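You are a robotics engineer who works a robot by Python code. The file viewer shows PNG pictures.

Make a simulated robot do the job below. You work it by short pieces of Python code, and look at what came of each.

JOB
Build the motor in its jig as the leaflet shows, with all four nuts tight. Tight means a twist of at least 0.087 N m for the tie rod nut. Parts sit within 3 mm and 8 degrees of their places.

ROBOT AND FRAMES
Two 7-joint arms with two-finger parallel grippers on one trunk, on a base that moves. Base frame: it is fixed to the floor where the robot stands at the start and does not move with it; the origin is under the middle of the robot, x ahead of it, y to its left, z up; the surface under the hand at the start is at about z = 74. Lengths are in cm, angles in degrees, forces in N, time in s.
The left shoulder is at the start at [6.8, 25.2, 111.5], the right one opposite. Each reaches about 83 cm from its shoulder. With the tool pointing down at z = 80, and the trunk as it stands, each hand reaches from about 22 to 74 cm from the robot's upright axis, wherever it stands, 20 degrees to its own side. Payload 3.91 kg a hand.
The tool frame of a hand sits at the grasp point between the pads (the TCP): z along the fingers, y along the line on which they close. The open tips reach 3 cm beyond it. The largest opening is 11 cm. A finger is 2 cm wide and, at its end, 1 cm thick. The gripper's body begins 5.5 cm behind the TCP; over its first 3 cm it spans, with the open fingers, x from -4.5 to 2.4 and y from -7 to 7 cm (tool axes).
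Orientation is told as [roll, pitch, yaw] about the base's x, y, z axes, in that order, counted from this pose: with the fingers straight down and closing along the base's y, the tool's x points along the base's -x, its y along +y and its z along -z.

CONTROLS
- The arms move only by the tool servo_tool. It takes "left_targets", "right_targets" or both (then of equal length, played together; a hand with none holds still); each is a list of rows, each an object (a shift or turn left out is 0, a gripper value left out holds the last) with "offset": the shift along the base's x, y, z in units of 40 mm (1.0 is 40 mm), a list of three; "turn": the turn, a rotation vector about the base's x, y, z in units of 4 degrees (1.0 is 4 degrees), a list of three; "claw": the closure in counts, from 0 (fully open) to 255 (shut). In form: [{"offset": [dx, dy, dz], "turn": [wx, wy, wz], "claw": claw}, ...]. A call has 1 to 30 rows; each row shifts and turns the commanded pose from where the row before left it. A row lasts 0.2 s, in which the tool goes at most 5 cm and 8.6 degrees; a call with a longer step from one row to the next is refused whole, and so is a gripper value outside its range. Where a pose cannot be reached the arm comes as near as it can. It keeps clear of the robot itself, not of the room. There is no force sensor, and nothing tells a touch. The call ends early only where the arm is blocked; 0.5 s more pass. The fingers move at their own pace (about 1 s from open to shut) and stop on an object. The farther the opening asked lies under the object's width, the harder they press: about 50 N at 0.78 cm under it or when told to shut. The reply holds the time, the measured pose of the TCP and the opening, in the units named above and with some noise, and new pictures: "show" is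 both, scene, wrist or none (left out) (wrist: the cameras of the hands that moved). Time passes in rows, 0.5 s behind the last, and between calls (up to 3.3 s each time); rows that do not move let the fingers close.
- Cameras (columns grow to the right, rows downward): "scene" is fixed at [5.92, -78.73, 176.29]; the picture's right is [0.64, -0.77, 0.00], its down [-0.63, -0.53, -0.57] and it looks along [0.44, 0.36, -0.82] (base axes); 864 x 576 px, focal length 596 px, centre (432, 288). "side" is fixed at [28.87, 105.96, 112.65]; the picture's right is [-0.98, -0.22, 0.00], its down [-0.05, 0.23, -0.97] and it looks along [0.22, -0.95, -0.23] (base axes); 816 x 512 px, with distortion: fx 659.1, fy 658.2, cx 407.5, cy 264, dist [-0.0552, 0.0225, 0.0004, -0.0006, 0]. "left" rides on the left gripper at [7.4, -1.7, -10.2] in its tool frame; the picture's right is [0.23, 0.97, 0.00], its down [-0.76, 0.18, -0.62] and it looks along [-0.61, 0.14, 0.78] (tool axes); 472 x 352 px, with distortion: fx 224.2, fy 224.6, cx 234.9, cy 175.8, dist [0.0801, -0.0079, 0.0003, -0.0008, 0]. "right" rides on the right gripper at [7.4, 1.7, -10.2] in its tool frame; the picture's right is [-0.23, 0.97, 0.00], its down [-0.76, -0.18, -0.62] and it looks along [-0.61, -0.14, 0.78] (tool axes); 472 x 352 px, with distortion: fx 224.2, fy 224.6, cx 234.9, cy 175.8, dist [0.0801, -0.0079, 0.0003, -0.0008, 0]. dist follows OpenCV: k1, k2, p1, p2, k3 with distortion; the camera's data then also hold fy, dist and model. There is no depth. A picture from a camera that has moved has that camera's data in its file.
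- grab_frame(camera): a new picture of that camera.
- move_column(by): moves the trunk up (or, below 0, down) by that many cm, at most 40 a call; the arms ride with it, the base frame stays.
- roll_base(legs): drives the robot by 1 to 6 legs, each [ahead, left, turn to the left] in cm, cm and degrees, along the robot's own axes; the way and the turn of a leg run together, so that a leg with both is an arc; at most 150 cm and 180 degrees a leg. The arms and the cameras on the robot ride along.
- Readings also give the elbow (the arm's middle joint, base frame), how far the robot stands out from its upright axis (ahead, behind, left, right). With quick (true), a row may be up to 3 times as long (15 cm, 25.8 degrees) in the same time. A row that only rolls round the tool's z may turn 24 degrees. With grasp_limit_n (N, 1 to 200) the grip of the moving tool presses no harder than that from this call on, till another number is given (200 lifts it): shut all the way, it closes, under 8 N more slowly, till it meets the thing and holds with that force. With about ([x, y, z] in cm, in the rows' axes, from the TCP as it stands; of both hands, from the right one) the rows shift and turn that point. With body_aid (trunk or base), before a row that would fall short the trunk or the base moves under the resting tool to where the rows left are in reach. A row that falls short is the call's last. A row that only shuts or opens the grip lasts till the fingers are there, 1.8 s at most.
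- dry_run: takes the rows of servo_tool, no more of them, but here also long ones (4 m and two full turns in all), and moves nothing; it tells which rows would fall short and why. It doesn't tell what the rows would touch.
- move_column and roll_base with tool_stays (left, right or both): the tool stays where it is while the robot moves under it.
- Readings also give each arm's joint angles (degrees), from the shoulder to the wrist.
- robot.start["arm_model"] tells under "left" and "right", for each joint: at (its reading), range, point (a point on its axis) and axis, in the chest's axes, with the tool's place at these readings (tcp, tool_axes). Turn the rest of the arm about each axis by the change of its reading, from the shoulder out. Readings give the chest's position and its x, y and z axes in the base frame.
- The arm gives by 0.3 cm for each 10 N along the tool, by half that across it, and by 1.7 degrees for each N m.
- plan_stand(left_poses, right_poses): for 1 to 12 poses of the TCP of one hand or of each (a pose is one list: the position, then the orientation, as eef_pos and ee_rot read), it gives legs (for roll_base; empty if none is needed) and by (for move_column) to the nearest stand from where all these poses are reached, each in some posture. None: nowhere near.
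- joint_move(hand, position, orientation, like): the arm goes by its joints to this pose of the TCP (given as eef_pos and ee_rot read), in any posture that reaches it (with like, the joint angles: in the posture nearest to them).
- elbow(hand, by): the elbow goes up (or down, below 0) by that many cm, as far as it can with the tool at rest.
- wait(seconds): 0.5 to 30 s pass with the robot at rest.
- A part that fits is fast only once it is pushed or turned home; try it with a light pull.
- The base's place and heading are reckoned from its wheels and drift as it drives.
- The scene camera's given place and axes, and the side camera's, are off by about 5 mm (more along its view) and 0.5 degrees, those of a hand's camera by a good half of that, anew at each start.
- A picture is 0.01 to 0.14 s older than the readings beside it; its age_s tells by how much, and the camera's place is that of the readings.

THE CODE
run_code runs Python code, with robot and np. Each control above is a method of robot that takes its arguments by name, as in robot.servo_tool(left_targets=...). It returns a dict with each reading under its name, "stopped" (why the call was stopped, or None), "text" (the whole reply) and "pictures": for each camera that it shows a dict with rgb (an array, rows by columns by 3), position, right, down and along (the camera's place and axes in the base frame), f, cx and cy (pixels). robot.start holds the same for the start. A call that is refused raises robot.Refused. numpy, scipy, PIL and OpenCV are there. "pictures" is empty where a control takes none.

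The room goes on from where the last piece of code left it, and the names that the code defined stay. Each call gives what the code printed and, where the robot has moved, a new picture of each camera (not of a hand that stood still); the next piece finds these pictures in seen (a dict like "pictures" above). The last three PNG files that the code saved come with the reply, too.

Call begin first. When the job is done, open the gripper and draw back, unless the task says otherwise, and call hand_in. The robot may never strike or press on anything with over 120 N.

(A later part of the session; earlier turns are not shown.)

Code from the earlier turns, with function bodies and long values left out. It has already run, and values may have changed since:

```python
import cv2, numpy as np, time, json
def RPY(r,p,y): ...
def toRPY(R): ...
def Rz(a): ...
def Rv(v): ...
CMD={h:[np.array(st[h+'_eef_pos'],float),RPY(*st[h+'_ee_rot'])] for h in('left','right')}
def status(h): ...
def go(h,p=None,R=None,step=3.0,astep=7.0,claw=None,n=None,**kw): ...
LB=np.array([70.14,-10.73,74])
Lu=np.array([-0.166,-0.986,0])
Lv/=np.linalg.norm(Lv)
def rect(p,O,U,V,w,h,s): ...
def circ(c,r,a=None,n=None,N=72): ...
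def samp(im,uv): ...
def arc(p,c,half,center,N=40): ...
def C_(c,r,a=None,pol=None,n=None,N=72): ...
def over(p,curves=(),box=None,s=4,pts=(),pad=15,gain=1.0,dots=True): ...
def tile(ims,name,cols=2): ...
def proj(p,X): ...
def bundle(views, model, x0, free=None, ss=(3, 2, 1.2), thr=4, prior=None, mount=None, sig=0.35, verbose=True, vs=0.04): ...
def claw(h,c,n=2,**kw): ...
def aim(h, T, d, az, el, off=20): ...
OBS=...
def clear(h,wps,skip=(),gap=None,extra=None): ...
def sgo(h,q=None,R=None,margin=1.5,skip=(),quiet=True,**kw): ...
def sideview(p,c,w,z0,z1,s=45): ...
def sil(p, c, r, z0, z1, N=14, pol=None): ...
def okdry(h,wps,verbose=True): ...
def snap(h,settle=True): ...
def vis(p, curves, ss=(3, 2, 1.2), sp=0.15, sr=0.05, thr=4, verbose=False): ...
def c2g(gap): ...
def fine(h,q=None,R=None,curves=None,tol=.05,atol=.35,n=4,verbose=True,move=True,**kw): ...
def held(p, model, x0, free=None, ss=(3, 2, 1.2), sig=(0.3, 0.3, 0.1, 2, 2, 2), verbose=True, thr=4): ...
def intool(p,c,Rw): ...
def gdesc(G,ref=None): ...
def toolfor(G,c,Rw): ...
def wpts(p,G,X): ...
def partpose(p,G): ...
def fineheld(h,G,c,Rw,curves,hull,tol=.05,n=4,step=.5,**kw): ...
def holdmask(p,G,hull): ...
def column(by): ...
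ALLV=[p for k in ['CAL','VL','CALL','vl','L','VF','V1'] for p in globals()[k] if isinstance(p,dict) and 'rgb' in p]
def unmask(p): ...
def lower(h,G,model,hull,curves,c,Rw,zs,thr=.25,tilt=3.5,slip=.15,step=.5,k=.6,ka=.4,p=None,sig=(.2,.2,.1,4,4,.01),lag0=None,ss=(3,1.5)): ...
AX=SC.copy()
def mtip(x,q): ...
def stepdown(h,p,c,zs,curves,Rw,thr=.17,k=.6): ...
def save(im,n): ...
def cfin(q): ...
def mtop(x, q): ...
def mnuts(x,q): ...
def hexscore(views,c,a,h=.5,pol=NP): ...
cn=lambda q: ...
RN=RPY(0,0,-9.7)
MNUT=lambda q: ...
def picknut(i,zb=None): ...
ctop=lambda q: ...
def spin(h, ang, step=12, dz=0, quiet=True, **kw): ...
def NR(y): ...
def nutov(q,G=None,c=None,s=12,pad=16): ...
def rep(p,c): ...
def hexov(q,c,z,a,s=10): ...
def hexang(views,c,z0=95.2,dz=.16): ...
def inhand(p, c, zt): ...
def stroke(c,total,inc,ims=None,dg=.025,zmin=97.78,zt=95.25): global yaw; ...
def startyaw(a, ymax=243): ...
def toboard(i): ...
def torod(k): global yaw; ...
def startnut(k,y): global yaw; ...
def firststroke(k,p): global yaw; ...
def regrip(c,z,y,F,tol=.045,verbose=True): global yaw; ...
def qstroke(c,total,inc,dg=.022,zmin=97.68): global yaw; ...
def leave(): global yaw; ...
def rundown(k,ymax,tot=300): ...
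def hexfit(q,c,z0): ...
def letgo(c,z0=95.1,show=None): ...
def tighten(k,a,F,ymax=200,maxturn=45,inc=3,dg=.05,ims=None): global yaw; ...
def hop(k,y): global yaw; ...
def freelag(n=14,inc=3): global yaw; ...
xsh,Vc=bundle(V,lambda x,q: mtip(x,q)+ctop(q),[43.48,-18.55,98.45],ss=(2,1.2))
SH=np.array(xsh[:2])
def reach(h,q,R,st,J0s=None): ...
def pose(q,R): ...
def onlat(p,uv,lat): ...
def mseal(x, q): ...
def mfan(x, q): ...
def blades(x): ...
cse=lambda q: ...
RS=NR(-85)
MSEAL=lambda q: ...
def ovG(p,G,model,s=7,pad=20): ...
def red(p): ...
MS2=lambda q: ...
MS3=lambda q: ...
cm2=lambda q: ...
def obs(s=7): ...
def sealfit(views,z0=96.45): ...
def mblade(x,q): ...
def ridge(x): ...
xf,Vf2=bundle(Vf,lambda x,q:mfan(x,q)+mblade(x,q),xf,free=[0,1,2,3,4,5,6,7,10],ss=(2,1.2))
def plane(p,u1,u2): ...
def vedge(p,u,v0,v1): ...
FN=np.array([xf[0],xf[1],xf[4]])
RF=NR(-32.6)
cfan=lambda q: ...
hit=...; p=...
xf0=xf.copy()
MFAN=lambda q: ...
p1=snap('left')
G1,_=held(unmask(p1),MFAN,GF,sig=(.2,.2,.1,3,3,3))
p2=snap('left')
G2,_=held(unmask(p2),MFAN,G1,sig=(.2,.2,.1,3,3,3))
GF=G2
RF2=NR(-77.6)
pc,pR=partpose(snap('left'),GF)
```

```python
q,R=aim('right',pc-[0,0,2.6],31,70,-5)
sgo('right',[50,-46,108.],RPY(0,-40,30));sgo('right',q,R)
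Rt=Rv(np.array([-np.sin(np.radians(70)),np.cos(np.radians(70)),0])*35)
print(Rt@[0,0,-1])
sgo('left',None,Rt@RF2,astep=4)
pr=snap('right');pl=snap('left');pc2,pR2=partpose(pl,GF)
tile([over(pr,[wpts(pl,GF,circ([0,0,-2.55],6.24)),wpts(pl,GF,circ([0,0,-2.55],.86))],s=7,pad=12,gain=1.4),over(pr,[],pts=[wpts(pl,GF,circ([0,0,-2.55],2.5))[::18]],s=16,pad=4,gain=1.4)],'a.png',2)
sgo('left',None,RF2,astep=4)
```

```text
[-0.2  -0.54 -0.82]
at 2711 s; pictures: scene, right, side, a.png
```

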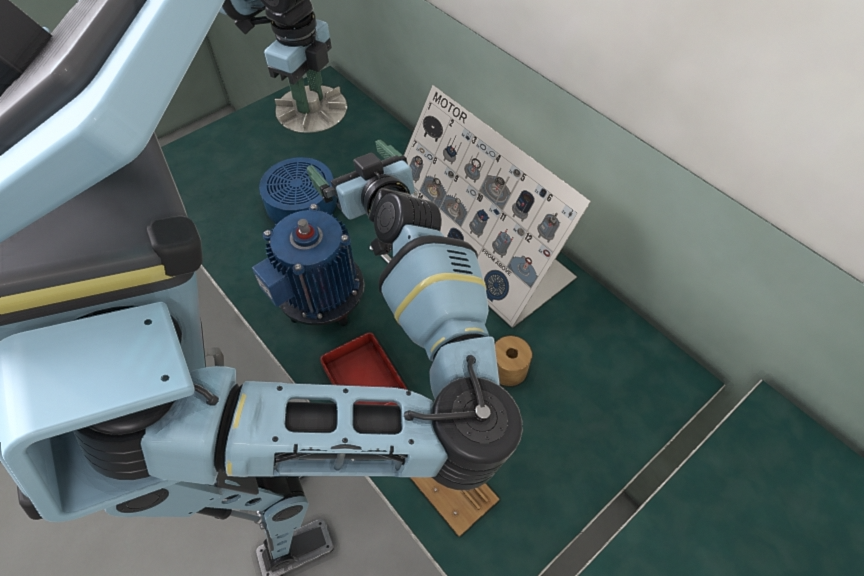

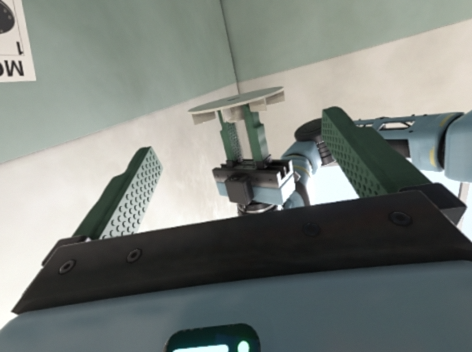

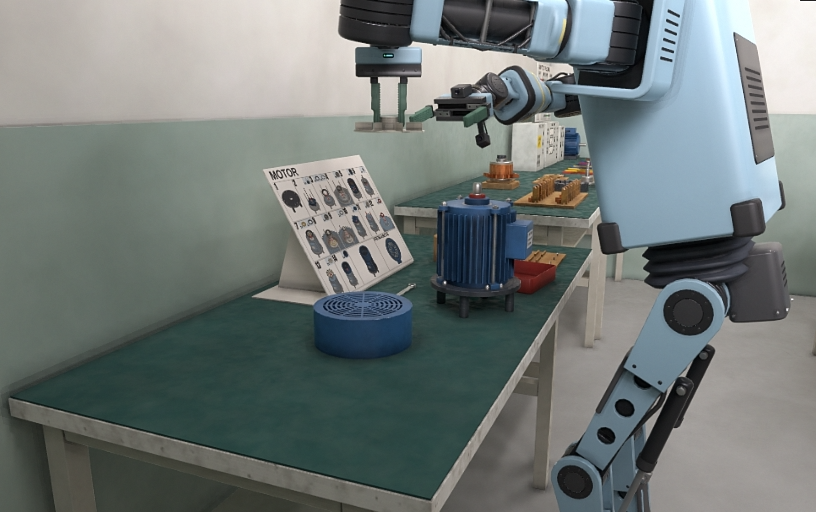

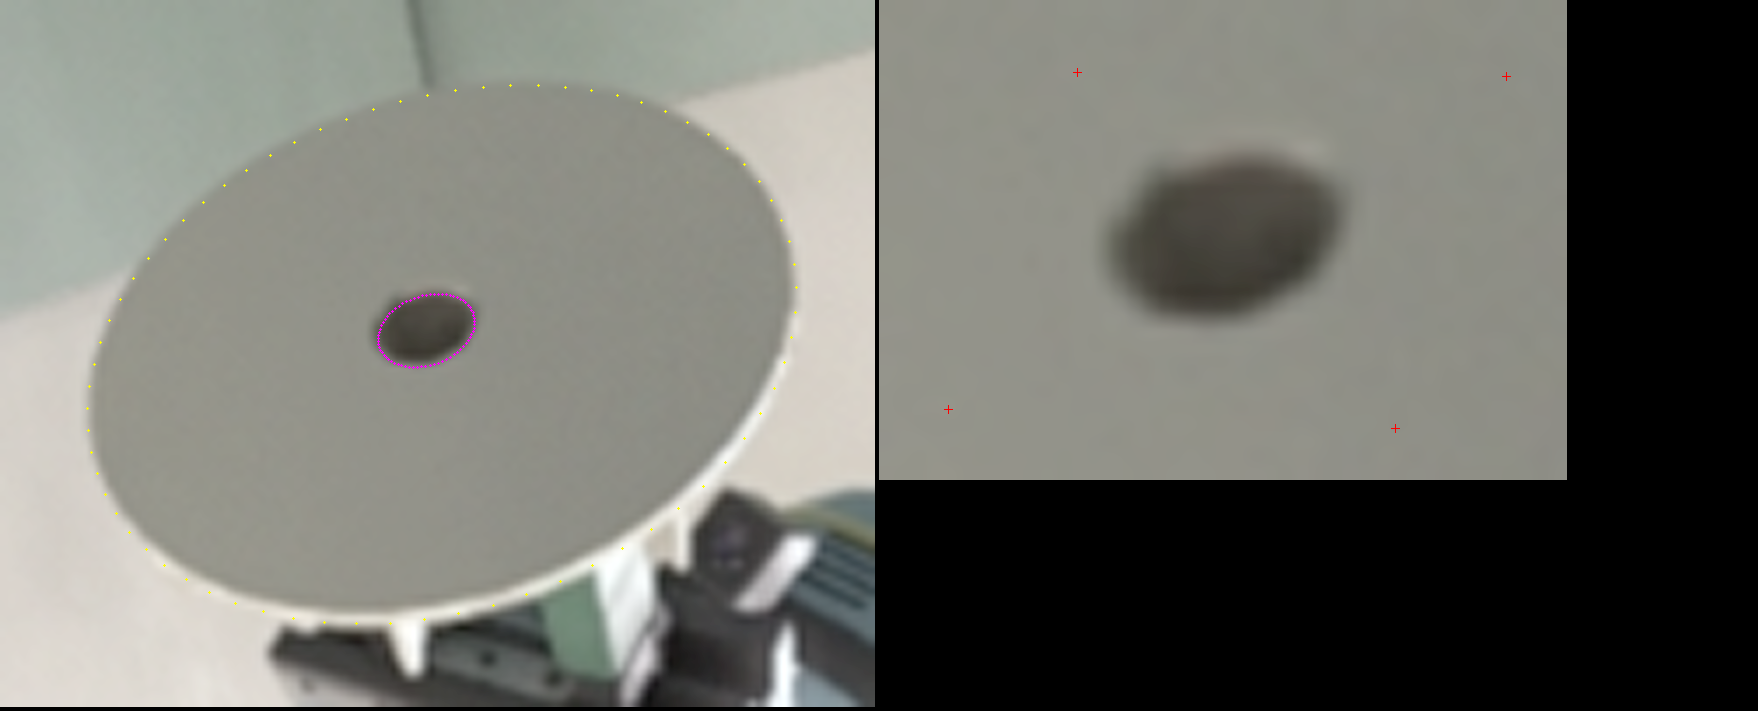

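```python
q,R=aim('right',[*AX,97.6],30,78,5);wp=[(np.array([46,-40,108.]),RPY(0,-66,72)),(q,R)];print(np.round(q,1),okdry('right',wp),clear('right',wp))
sgo('right',*wp[0]);sgo('right',q,R)
G3,_=held(unmask(snap('left')),MFAN,GF,sig=(.2,.2,.1,3,3,3));gdesc(G3)
RWF=Rz(-45+.5)
HF=[np.vstack([circ([0,0,-2.55],6.4),circ([0,0,-.9],6.4)])]
q,R=toolfor(GF,[*SH,106],RWF);sgo('left',q,R,step=2)
p=fineheld('left',GF,np.array([*SH,103.5]),RWF,cm2,HF,tol=.04,step=.8)
pr=vis(snap('right'),lambda q:ctop(q)+mtip(xsh,q)[2:],sp=.15)
def fanov(pr,p,s=6): return over(pr,[wpts(p,GF,circ([0,0,-2.57],6.24)),wpts(p,GF,circ([0,0,-2.57],.86)),circ([*SH,98.5],.86)],s=s,pad=22)
pm=dict(p);pm['rgb']=(p['rgb']*(.5+.5*(p['mask']>0))[...,None]).astype(np.uint8)
tile([over(pm,cm2(p),box=(80,0,400,220),s=3),fanov(pr,p)],'a.png',2)
```

```text
[ 39.2 -35.3 102.7] True (9.7, 'motor')
held t [-0.005, -0.007, 1.249] rot vs nominal [ 0.02 -0.12 -0.  ] n 121 mad 0.26
  t [-0.005, -0.007, 1.249] axis in tool [-0.18, -0.42] lug az 147.01
part at [43.511, -18.629, 103.539] err [0.041, -0.068, 0.039] [-0.11  0.01  0.11] it 4 d [-0.   -0.08 -0.02] mad 0.22 n 120  [104.6, 37.4, -88.1, 135.6, 91.2, -90.7, 42.9]
at 2724 s; pictures: scene, right, left, side, a.png
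```

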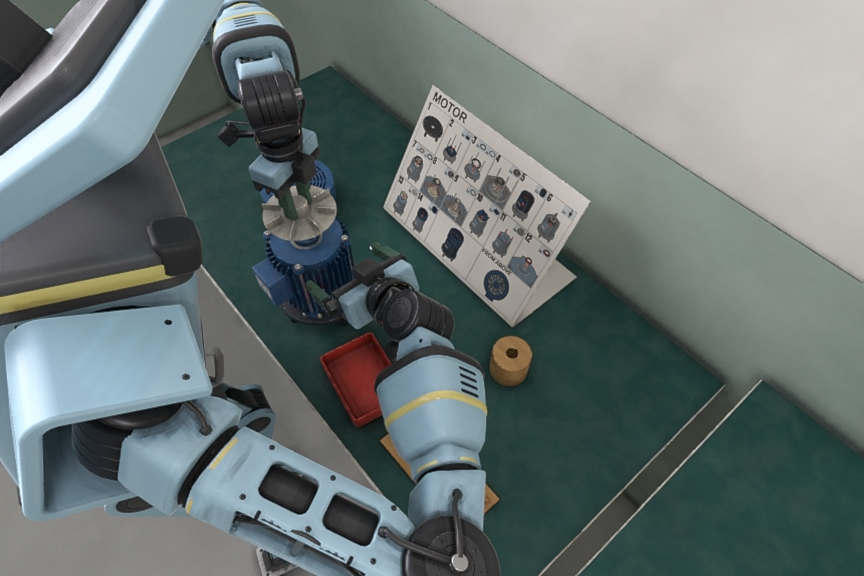

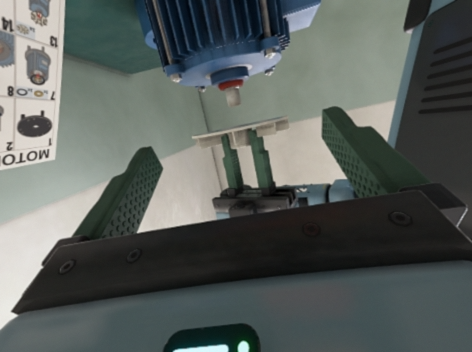

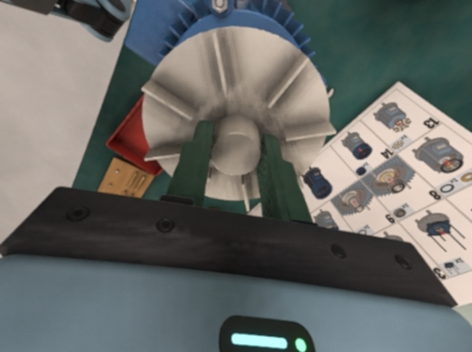

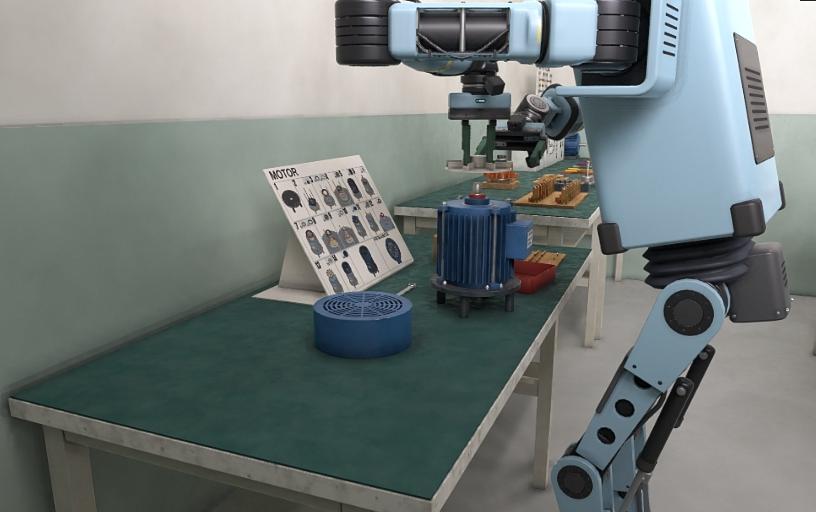

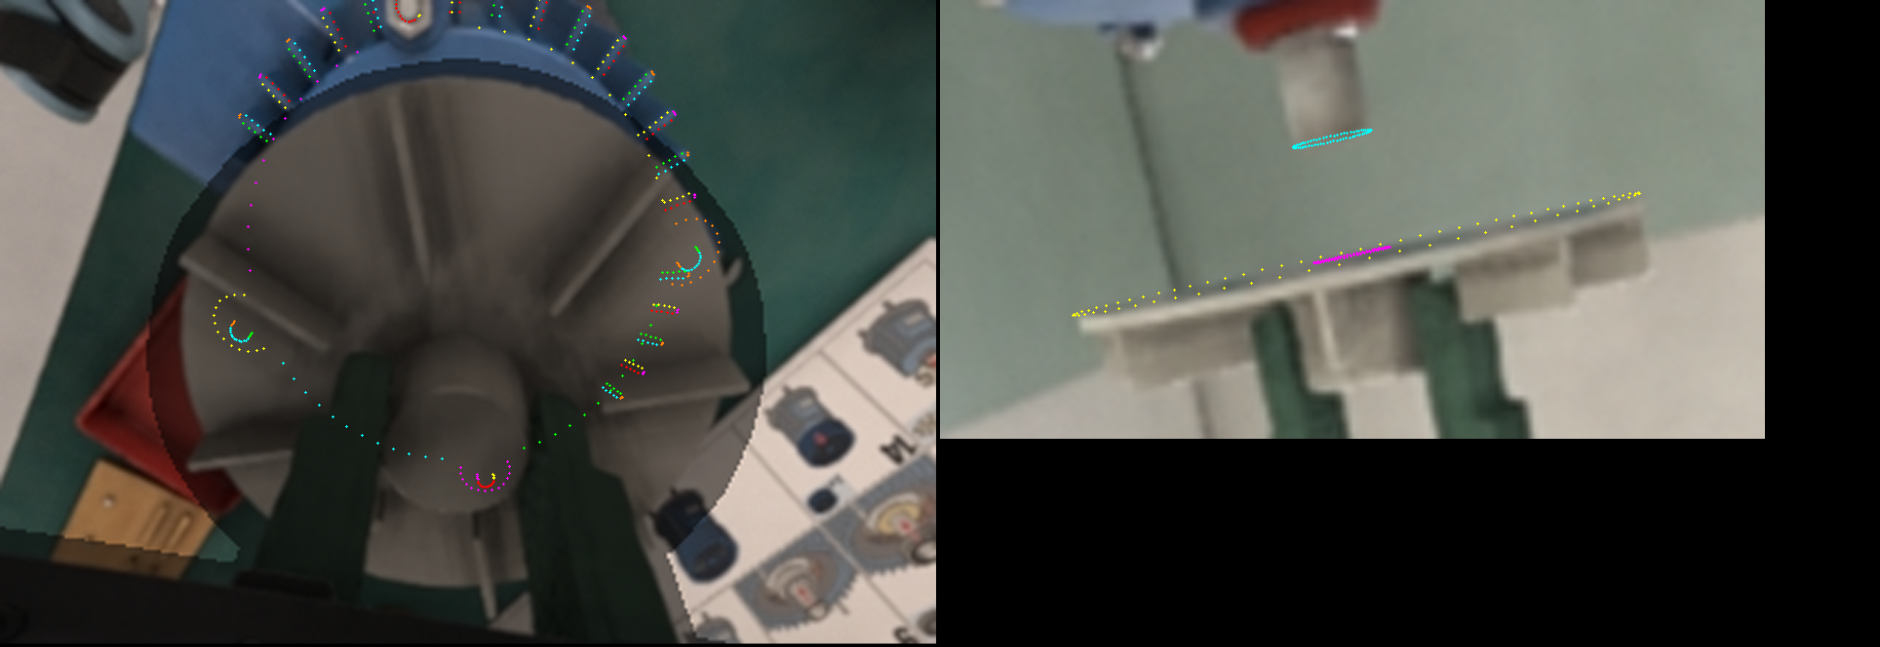

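```python
p=fineheld('left',GF,np.array([*SH,101.4]),RWF,cm2,HF,tol=.04,step=.5)
def sidecheck(p,show=True):
    pr=snap('right');pc,pR=partpose(p,GF)
    # shaft, then fan, each fitted across the view and in height
    d=np.array([*SH,0])-pr['position'];d[2]=0;d/=np.linalg.norm(d);U=np.array([d[1],-d[0],0])
    m1=lambda x,q: sil(q,np.array([*SH,0])+x[0]*U,.86,96.9,min(98.3,pc[2]-2.9),10)+sil(q,np.array([*SH,0])+x[0]*U,2.38,94.8,95.6,6)
    def m2(x,q):
        c=pc+x[0]*U+[0,0,x[1]];return sil(q,c,1.6,c[2]-1.2,c[2]-.2,6)[:0]+sil(q,c,x[2],c[2]-2.5,c[2]-2.28,4)+[C_(c-[0,0,2.3],x[2],arc(q,c,40,0,2))][:0]
    a=bundle([pr],m1,[0.],ss=(2,1.2),verbose=False,vs=.001)[0];b=bundle([pr],m2,[0.,0,6.24],free=[0,2],ss=(2.5,1.5),verbose=False,vs=.001,thr=2)[0]
    print('across',np.round(U,2),'shaft %.2f fan %.2f (R %.2f) fan-shaft %.2f; own estimate %.2f'%(a[0],b[0]+(pc[:2]-SH)@U[:2],b[2],b[0]+(pc[:2]-SH)@U[:2]-a[0],(pc[:2]-SH)@U[:2]))
    return sideview(pr,[*SH,0],16,94,103,s=80)
im=sidecheck(p);save(im,'a.png')
```

```text
part at [43.509, -18.513, 101.377] err [0.04, 0.048, -0.023] [-0.16  0.03  0.06] it 4 d [-0.01 -0.06 -0.02] mad 0.21 n 123  [102.1, 37.6, -90.2, 135.7, 87.2, -89.6, 42.8]
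across [ 0.96 -0.28  0.  ] shaft 0.08 fan 0.03 (R 6.22) fan-shaft -0.06; own estimate 0.02
at 2730 s; pictures: scene, left, side, a.png
```

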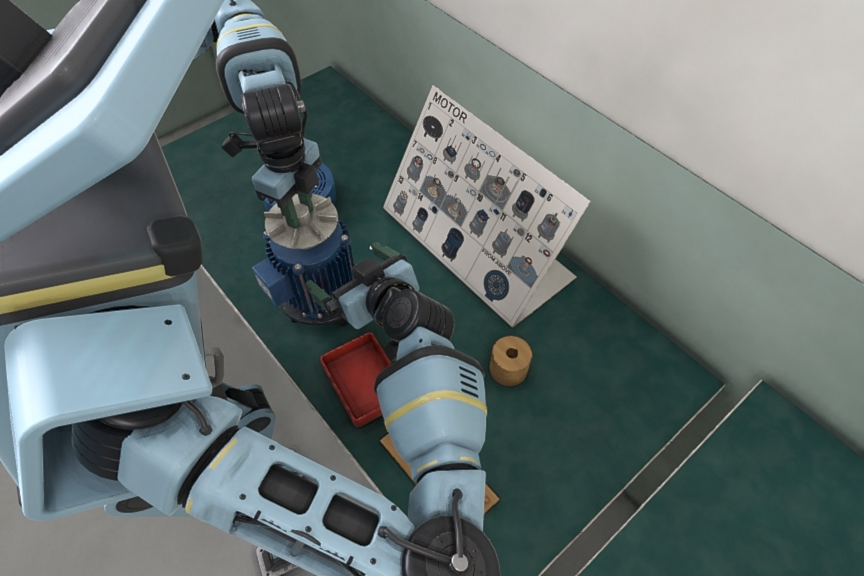

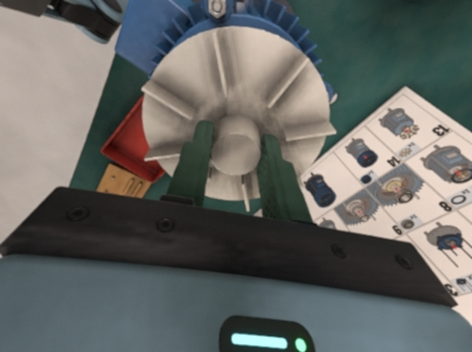

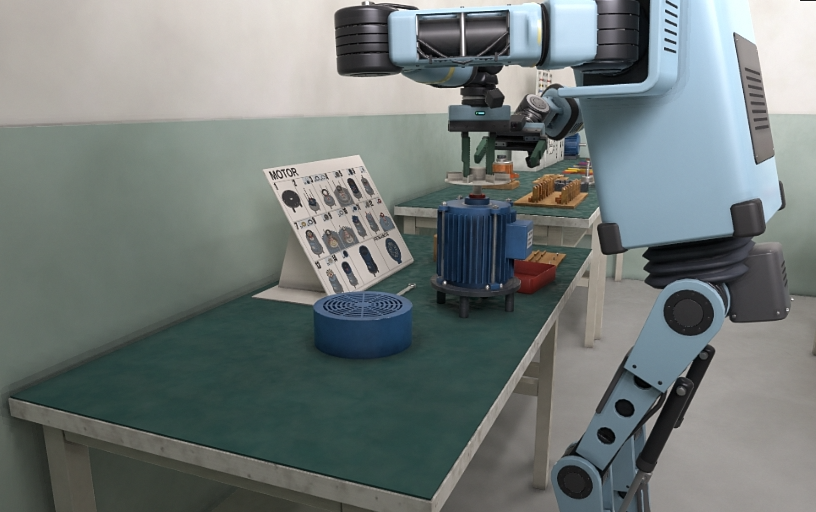

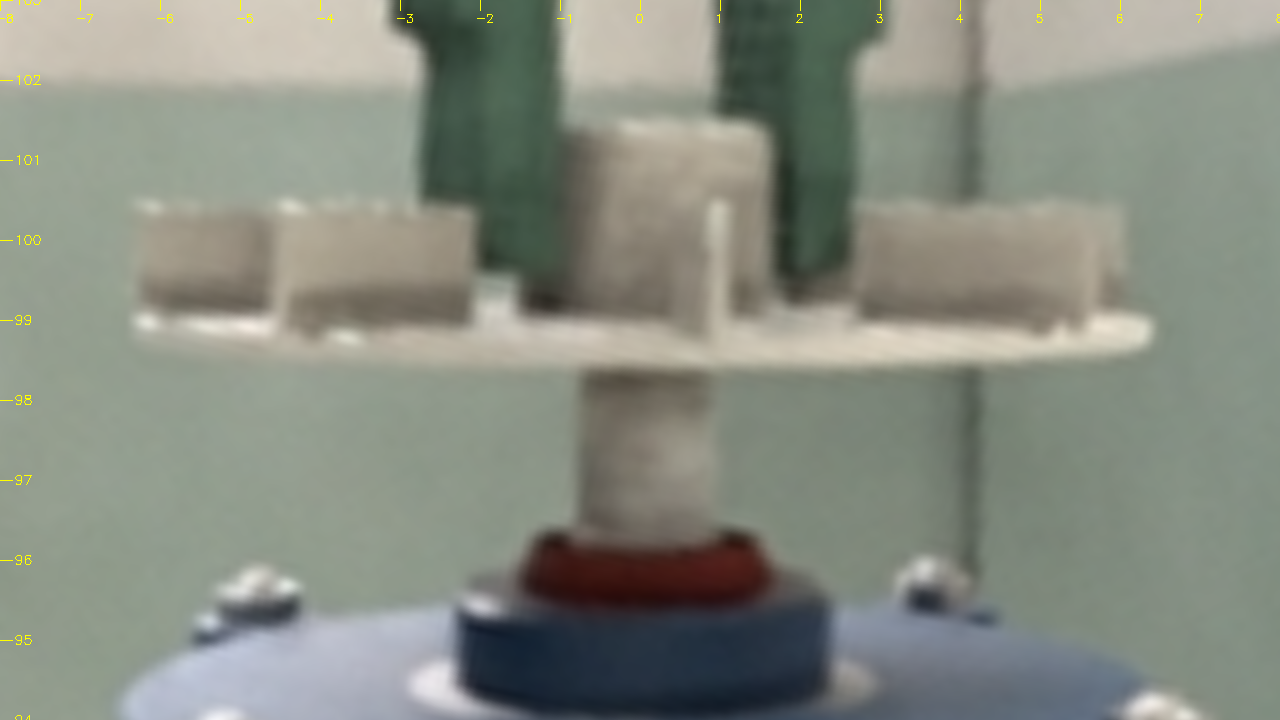

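```python
cF=np.array([SH[0]+.03,SH[1],0])
p,why=lower('left',GF,MFAN,HF,cm2,cF,RWF,[101.15,101.0,100.85,100.7,100.5,100.2,99.9,99.6,99.4,99.25,99.1,98.95,98.8],tilt=2.5,slip=.15,thr=.22,sig=(.2,.2,.1,3,3,3))
save(sideview(snap('right'),[*SH,0],16,94,103,s=80),'a.png')
```

```text
z 101.38 off [0.0, 0.04] tilt [0.0, 0.2] in hand [-0.0, 0.01, -0.01] [0.2, -0.0] lag [0.01, 0.01, -0.0] 3.1
z 101.15 off [0.01, 0.04] tilt [0.0, 0.1] in hand [-0.0, 0.01, -0.01] [0.3, 0.0] lag [0.01, 0.03, 0.0] 3.1
z 100.97 off [-0.02, 0.01] tilt [0.0, 0.2] in hand [-0.01, -0.0, -0.01] [0.0, 0.0] lag [-0.02, 0.03, -0.03] 3.1
z 100.90 off [-0.03, 0.02] tilt [0.0, 0.2] in hand [0.0, 0.01, -0.01] [0.3, -0.0] lag [-0.03, 0.03, 0.02] 3.1
z 100.63 off [-0.02, 0.0] tilt [-0.0, 0.2] in hand [0.0, 0.01, -0.01] [0.2, -0.0] lag [-0.04, 0.03, -0.05] 3.1
z 100.54 off [-0.03, -0.0] tilt [-0.0, 0.2] in hand [-0.0, 0.01, -0.01] [0.2, -0.0] lag [-0.06, 0.03, -0.0] 3.1
z 100.22 off [0.02, -0.08] tilt [-0.1, 0.1] in hand [-0.0, -0.0, -0.01] [0.0, -0.0] lag [-0.03, -0.05, 0.02] 3.1
z 99.90 off [0.09, -0.02] tilt [0.0, 0.1] in hand [-0.0, 0.01, -0.01] [0.2, -0.0] lag [0.05, -0.04, 0.03] 3.1
z 99.61 off [0.04, 0.02] tilt [0.0, 0.1] in hand [-0.0, 0.0, -0.01] [0.1, -0.0] lag [0.05, -0.02, 0.04] 3.1
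z 99.40 off [0.04, 0.02] tilt [0.1, 0.1] in hand [0.0, 0.01, -0.01] [0.2, -0.1] lag [0.07, -0.0, 0.04] 3.1
z 99.19 off [-0.01, 0.05] tilt [0.0, 0.1] in hand [0.0, 0.01, -0.0] [0.2, -0.0] lag [0.05, 0.04, -0.02] 3.1
z 99.08 off [-0.01, 0.04] tilt [-0.0, 0.2] in hand [0.0, 0.01, -0.01] [0.2, -0.0] lag [0.05, 0.06, -0.04] 3.1
z 98.98 off [-0.05, -0.03] tilt [-0.0, 0.2] in hand [0.0, 0.01, -0.01] [0.2, -0.1] lag [0.01, 0.02, -0.01] 3.1
z 98.95 off [0.03, -0.01] tilt [0.2, -0.1] in hand [-0.0, 0.0, -0.01] [0.1, -0.0] lag [0.06, 0.02, 0.13] 3.1
at 2744 s; pictures: scene, left, side, a.png
```

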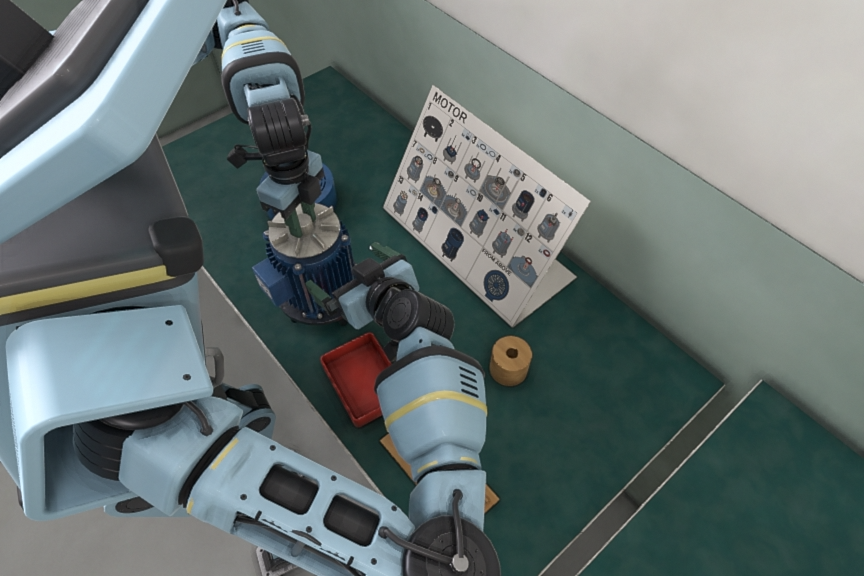

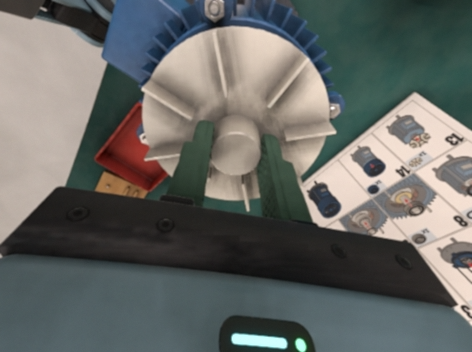

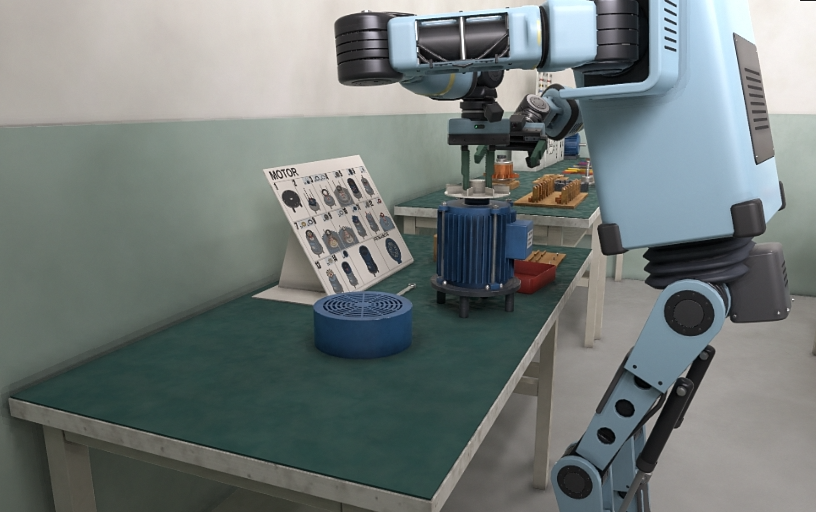

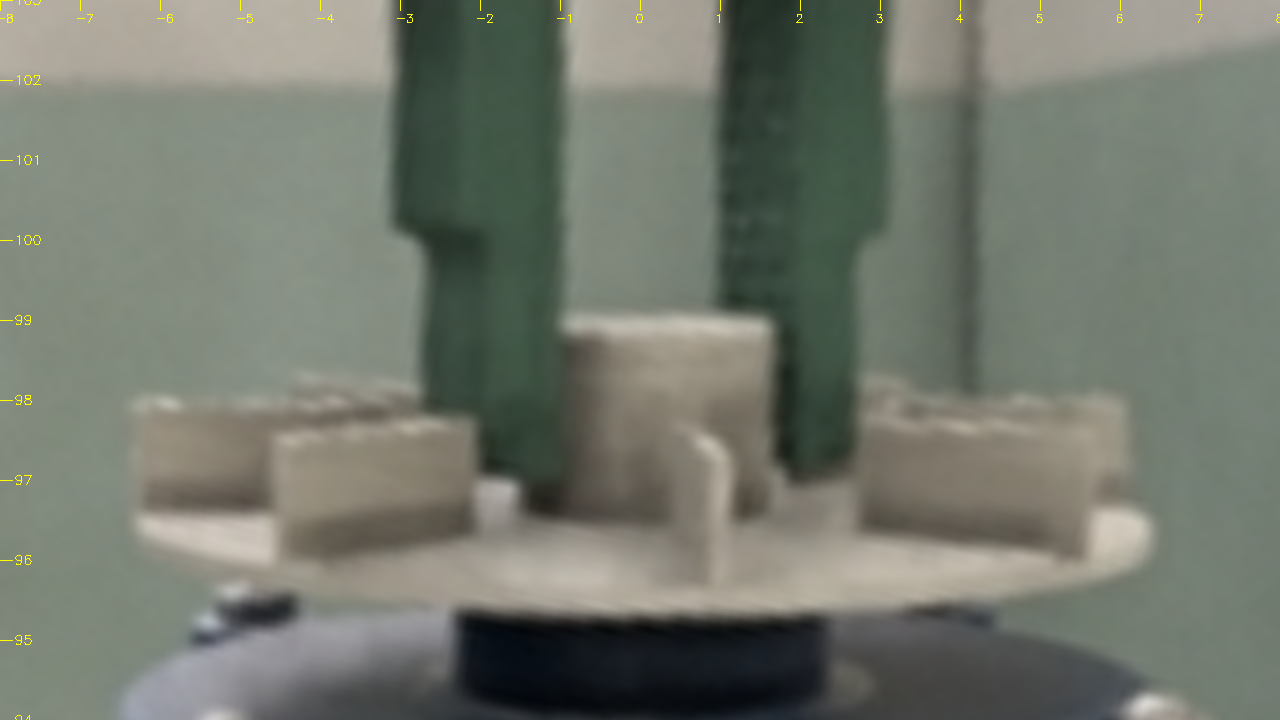

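```python
def st():
    p=vis(holdmask(snap('left'),GF,HF),cm2,sp=.1);pc,pR=partpose(p,GF);G,_=held(unmask(p),MFAN,GF,sig=(.2,.2,.1,3,3,3),verbose=False)
    print('hub top %.2f'%pc[2],'lag',np.round(p['T']-CMD['left'][0],2),'in hand',np.round(G[0]-GF[0],2));return p
go('left',CMD['left'][0]+[.04,0,-.2],quiet=True);p=st()
go('left',CMD['left'][0]+[0,0,-.22],quiet=True);p=st()
go('left',CMD['left'][0]+[0,0,.5],quiet=True);p=st()
print(claw('left',c2g(3.9),grasp_limit_n=200))
go('left',CMD['left'][0]+[0,0,2.5],step=.5,quiet=True);go('left',CMD['left'][0]+[0,0,3],step=1.5,quiet=True);claw('left',c2g(8))
pl=vis(snap('left'),cfin,sp=.1)
q,R=aim('right',[*AX,96.3],30,78,0);sgo('right',q,R);pr=snap('right')
xm=xf0.copy();xm[:2]=SH;xm[[2,4,7]]+=98.97;xm[6]=-9.6
tile([over(pl,mfan(xm,pl)+[blades(xm)],s=5,pad=14),sideview(pr,[*SH,0],16,92,101,s=60)],'a.png',2)
```

```text
hub top 98.95 lag [ 0.02 -0.02  0.34] in hand [ 0.    0.01 -0.01]
hub top 98.94 lag [ 0.   -0.04  0.55] in hand [ 0.    0.01 -0.01]
hub top 99.07 lag [-0.01 -0.04  0.17] in hand [ 0.    0.01 -0.01]
3.86
at 2754 s; pictures: scene, right, left, side, a.png
```

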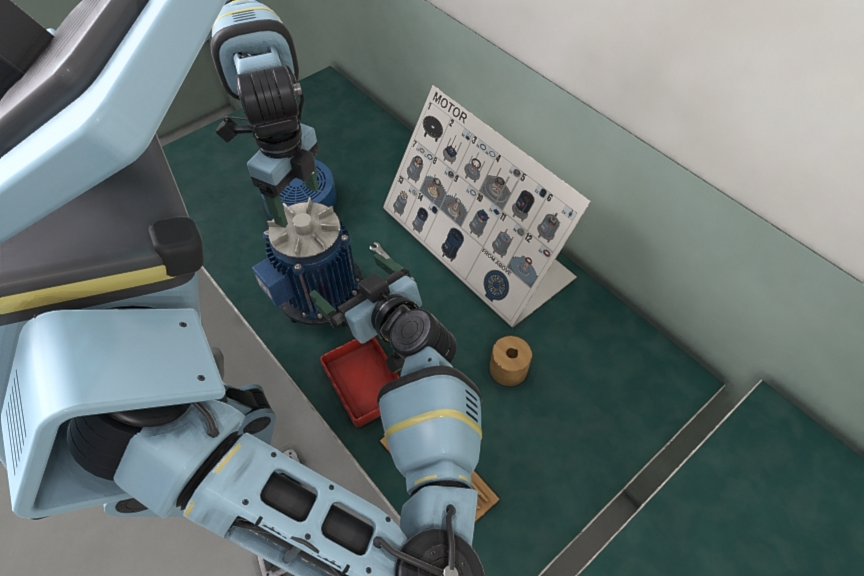

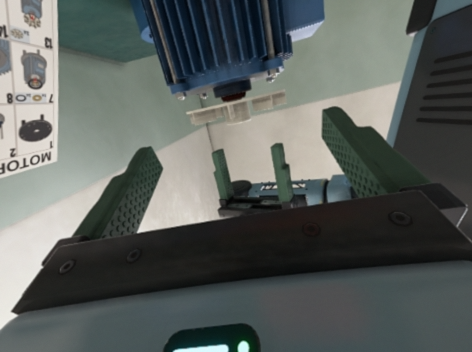

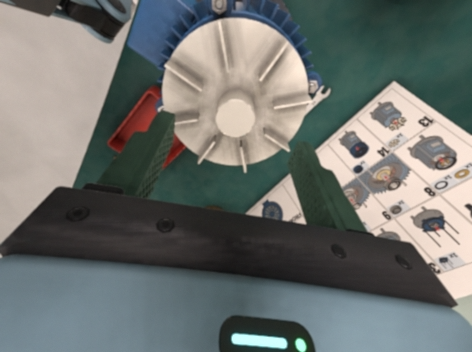

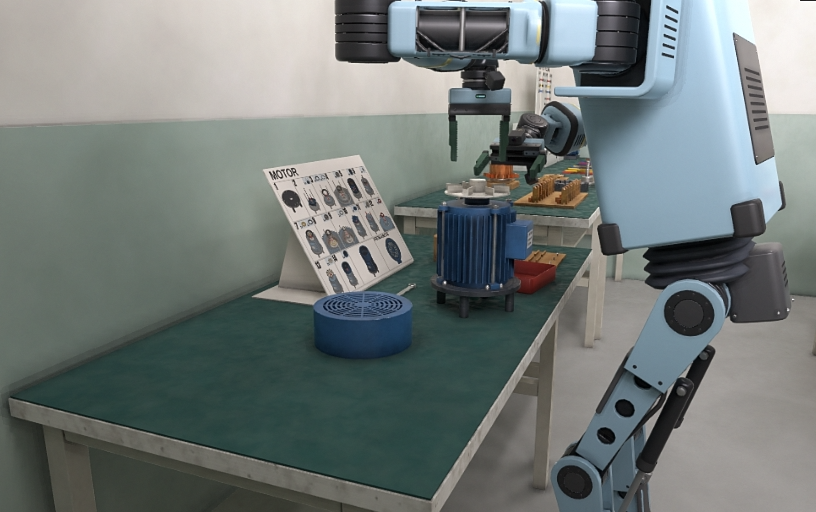

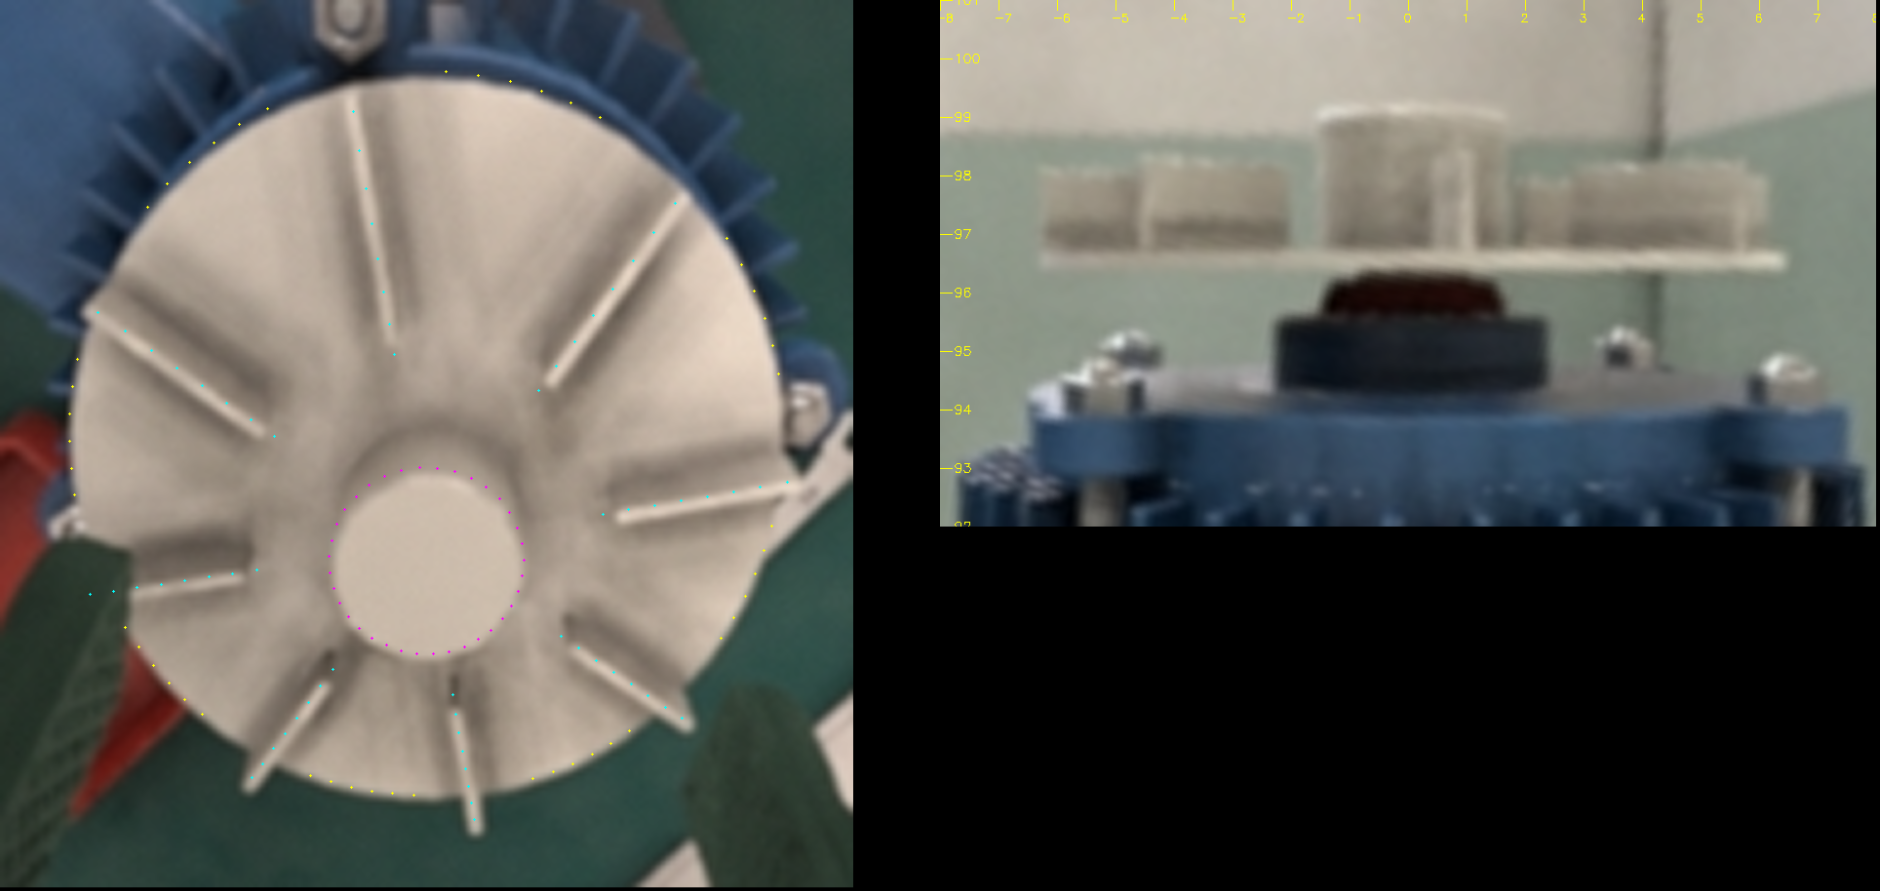

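```python
claw('left',c2g(.6));cmf=lambda q: cfin(q)+mfan(xm,q)+mblade(xm,q)
p=fine('left',[*SH,102.7],RF2,curves=cmf,step=.8,tol=.08,n=2)
p,hit=stepdown('left',p,np.array([*SH,0]),[102.3,102.1,101.95,101.8,101.65],cmf,RF2,thr=.2)
go('left',CMD['left'][0]+[0,0,3.5],step=1,quiet=True);claw('left',0)
OBS['mshaft']=('c',SH[0],SH[1],1.7,99.1);OBS['mfan']=('c',SH[0],SH[1],6.3,98.2)
sgo('left',[56,-2,107],NR(-40))
VC=[]
for T,d,az,el in (([59.5,5,78],30,-40,68),([59.5,5,78],30,-100,55),([59.5,5,78],31,-120,35),([59.5,5,78],30,-70,45),([59.5,5,78],28,-15,65)):
    q,R=aim('left',T,d,az,el)
    try:
        sgo('left',q,R,margin=1.5);VC.append(snap('left'))
    except RuntimeError as e: print(az,el,np.round(q,1),e)
tile([over(p,[circ([59.5,5,80.6],8.1),circ([59.5,5,74],8.1)],s=3,pad=14) for p in VC],'a.png',3)
```

```text
fine left [ 43.47 -18.56 102.7 ] err [-0.048, 0.04, -0.004] [ 0.06 -0.22  0.1 ] it 1 mad 0.53 n 247 [102.8, 36.9, -91.0, 135.5, 87.5, -89.8, 43.3] [56.54, 9.67, 122.04]
z 102.26 off [-0.01 -0.06] [ 0.06 -0.2   0.1 ] lag [ 0.01 -0.07 -0.04]
z 102.09 off [-0.02 -0.05] [ 0.06 -0.22  0.13] lag [-0.   -0.1  -0.04]
z 102.11 off [ 0.04 -0.05] [-0.04 -0.2   0.07] lag [ 0.04 -0.13  0.12]
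z 102.09 off [-0.01 -0.03] [-0.12 -0.17  0.11] lag [ 0.02 -0.14  0.41]
CONTACT
at 2779 s; pictures: scene, left, side, a.png
```

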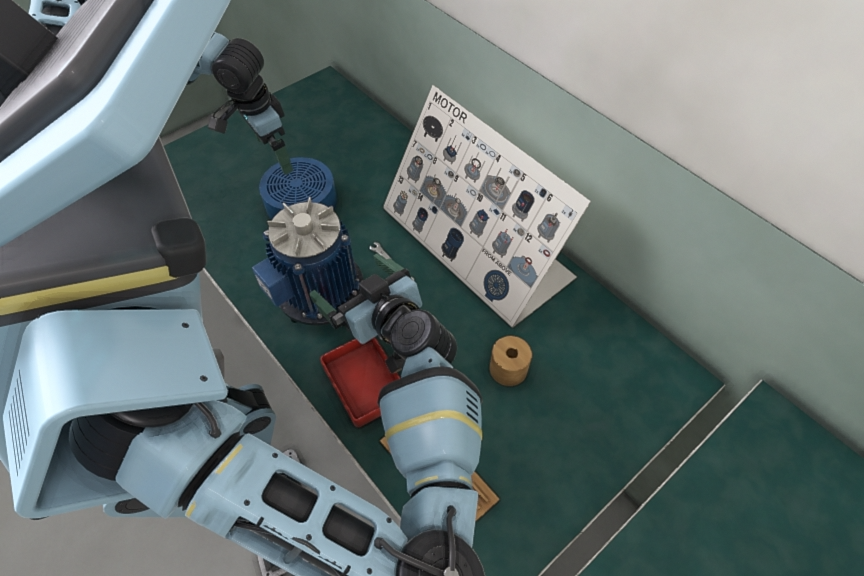

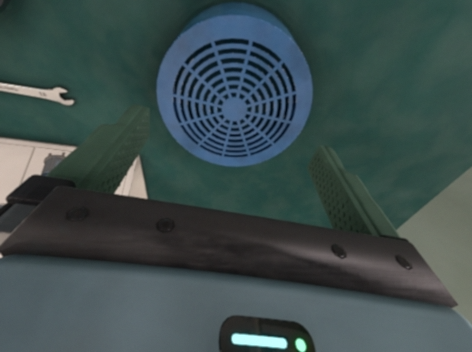

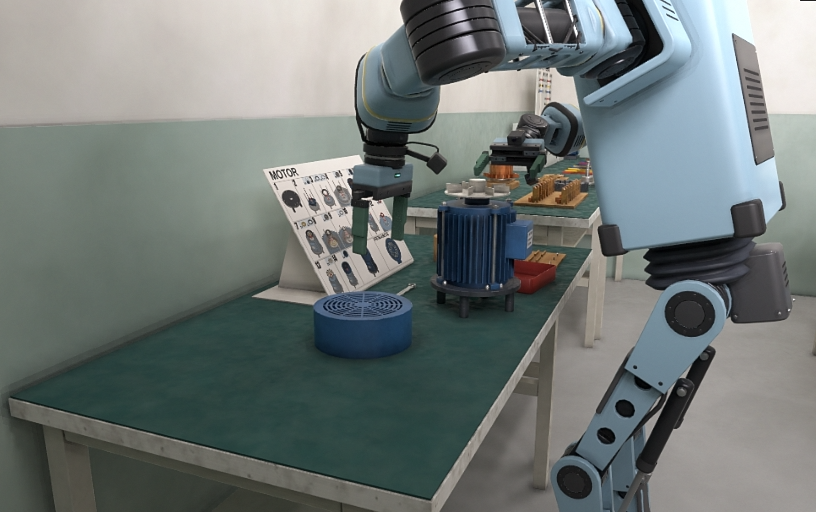

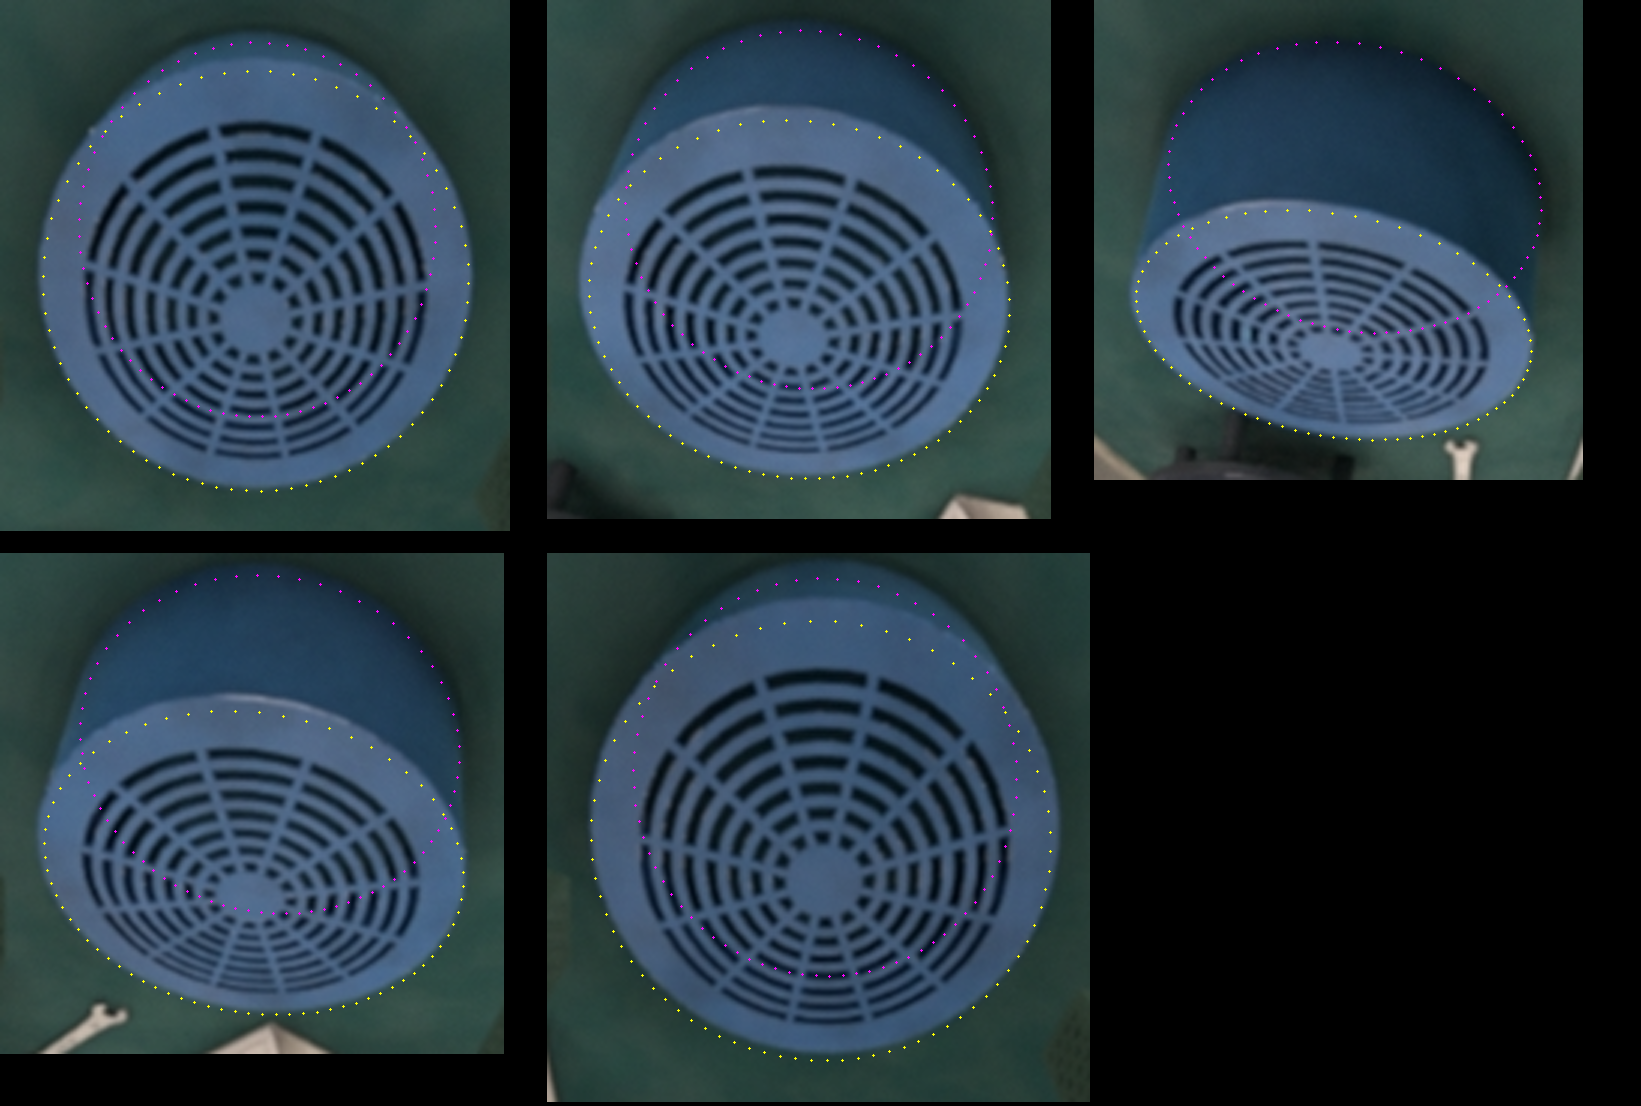

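```python
BP=[.3,-.2,-.9]
def mcov(x,q,foot=True):
    # x,y,ztop,R,zfoot,ang,rslot,spoke half width
    c=np.array([x[0],x[1],x[2]]);b=np.array([x[0],x[1],x[4]])
    o=[C_(c,x[3]-.03,arc(q,c,65,180,20),pol=BP),C_(c,x[3]-.03,arc(q,c,45,0,14),pol=[-.4,-.4,-.4])]+sil(q,c,x[3],x[4]+1,x[2]-.6,6,pol=[.3,.3,-1])
    if foot: o+=[C_(b,x[3],arc(q,b,60,0,18),pol=[.3,.5,-1])]
    a=np.concatenate([x[5]+30*k+np.array([8,15,22]) for k in range(12)]);az=np.degrees(np.arctan2(*(q['position'][:2]-c[:2])[::-1]))
    a=a[np.cos(np.radians(a-az))>-.2];o+=[C_(c,x[6],a,pol=[.3,.3,.4])]
    return o
def spokes(x): return np.vstack([np.array([x[0],x[1],x[2]])+np.linspace(1.9,6.2,12)[:,None]*[np.cos(np.radians(x[5]+30*k)),np.sin(np.radians(x[5]+30*k)),0] for k in range(12)])
def spokeang(views,x):
    s=[(sum(samp(p['rgb'].astype(np.float32),proj(p,spokes(np.r_[x[:5],a])).reshape(-1,1,2)).sum() for p in views),a) for a in np.arange(-25,5,.25)]
    return max(s)[1]
xc=np.array([59.3,5.15,80.6,8.2,74.03,-9.6,6.3,.15])
xc,Vc=bundle(VC,mcov,xc,free=[0,1,2,3,6],ss=(5,3,2));xc[5]=spokeang(Vc,xc)
xc,Vc=bundle(VC,mcov,xc,free=[0,1,2,3,4,6],ss=(2,1.2));xc[5]=spokeang(Vc,xc);print(xc)
tile([over(p,mcov(xc,p)+[spokes(xc)],s=3,pad=14) for p in Vc],'a.png',3)
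ims=[]
for p in ALLV:
    c=LB+11.5*Lu+5*Lv;uv=proj(p,c)
    d=np.linalg.norm(c-p['position'])
    if (c-p['position'])@p['along']>5 and 60<uv[0]<410 and 30<uv[1]<170 and d<42: ims.append((d,rect(p,LB+7.6*Lu+10.2*Lv,Lu,-Lv,7.4,9.6,60)))
ims=[i for d,i in sorted(ims,key=lambda t:t[0])][:8];print(len(ims));tile(ims,'b.png',4)
```

```text
fit [59.291, 5.07, 80.352, 8.256, 74.03, -9.6, 6.585, 0.15] 
 sd [0.019, 0.022, 0.016, 0.008, 0.007] n [82, 83, 79, 84, 81] mad px 0.202 view corr [0.067, 0.042, 0.024, 0.013, 0.018, 0.007]
fit [59.287, 5.074, 80.363, 8.253, 74.042, -15.0, 6.585, 0.15] 
 sd [0.02, 0.027, 0.037, 0.013, 0.049, 0.011] n [80, 83, 80, 84, 80] mad px 0.201 view corr [0.068, 0.042, 0.024, 0.012, 0.017, 0.008]
[ 59.29   5.07  80.36   8.25  74.04 -15.     6.58   0.15]
8
at 2779 s; pictures: a.png, b.png
```

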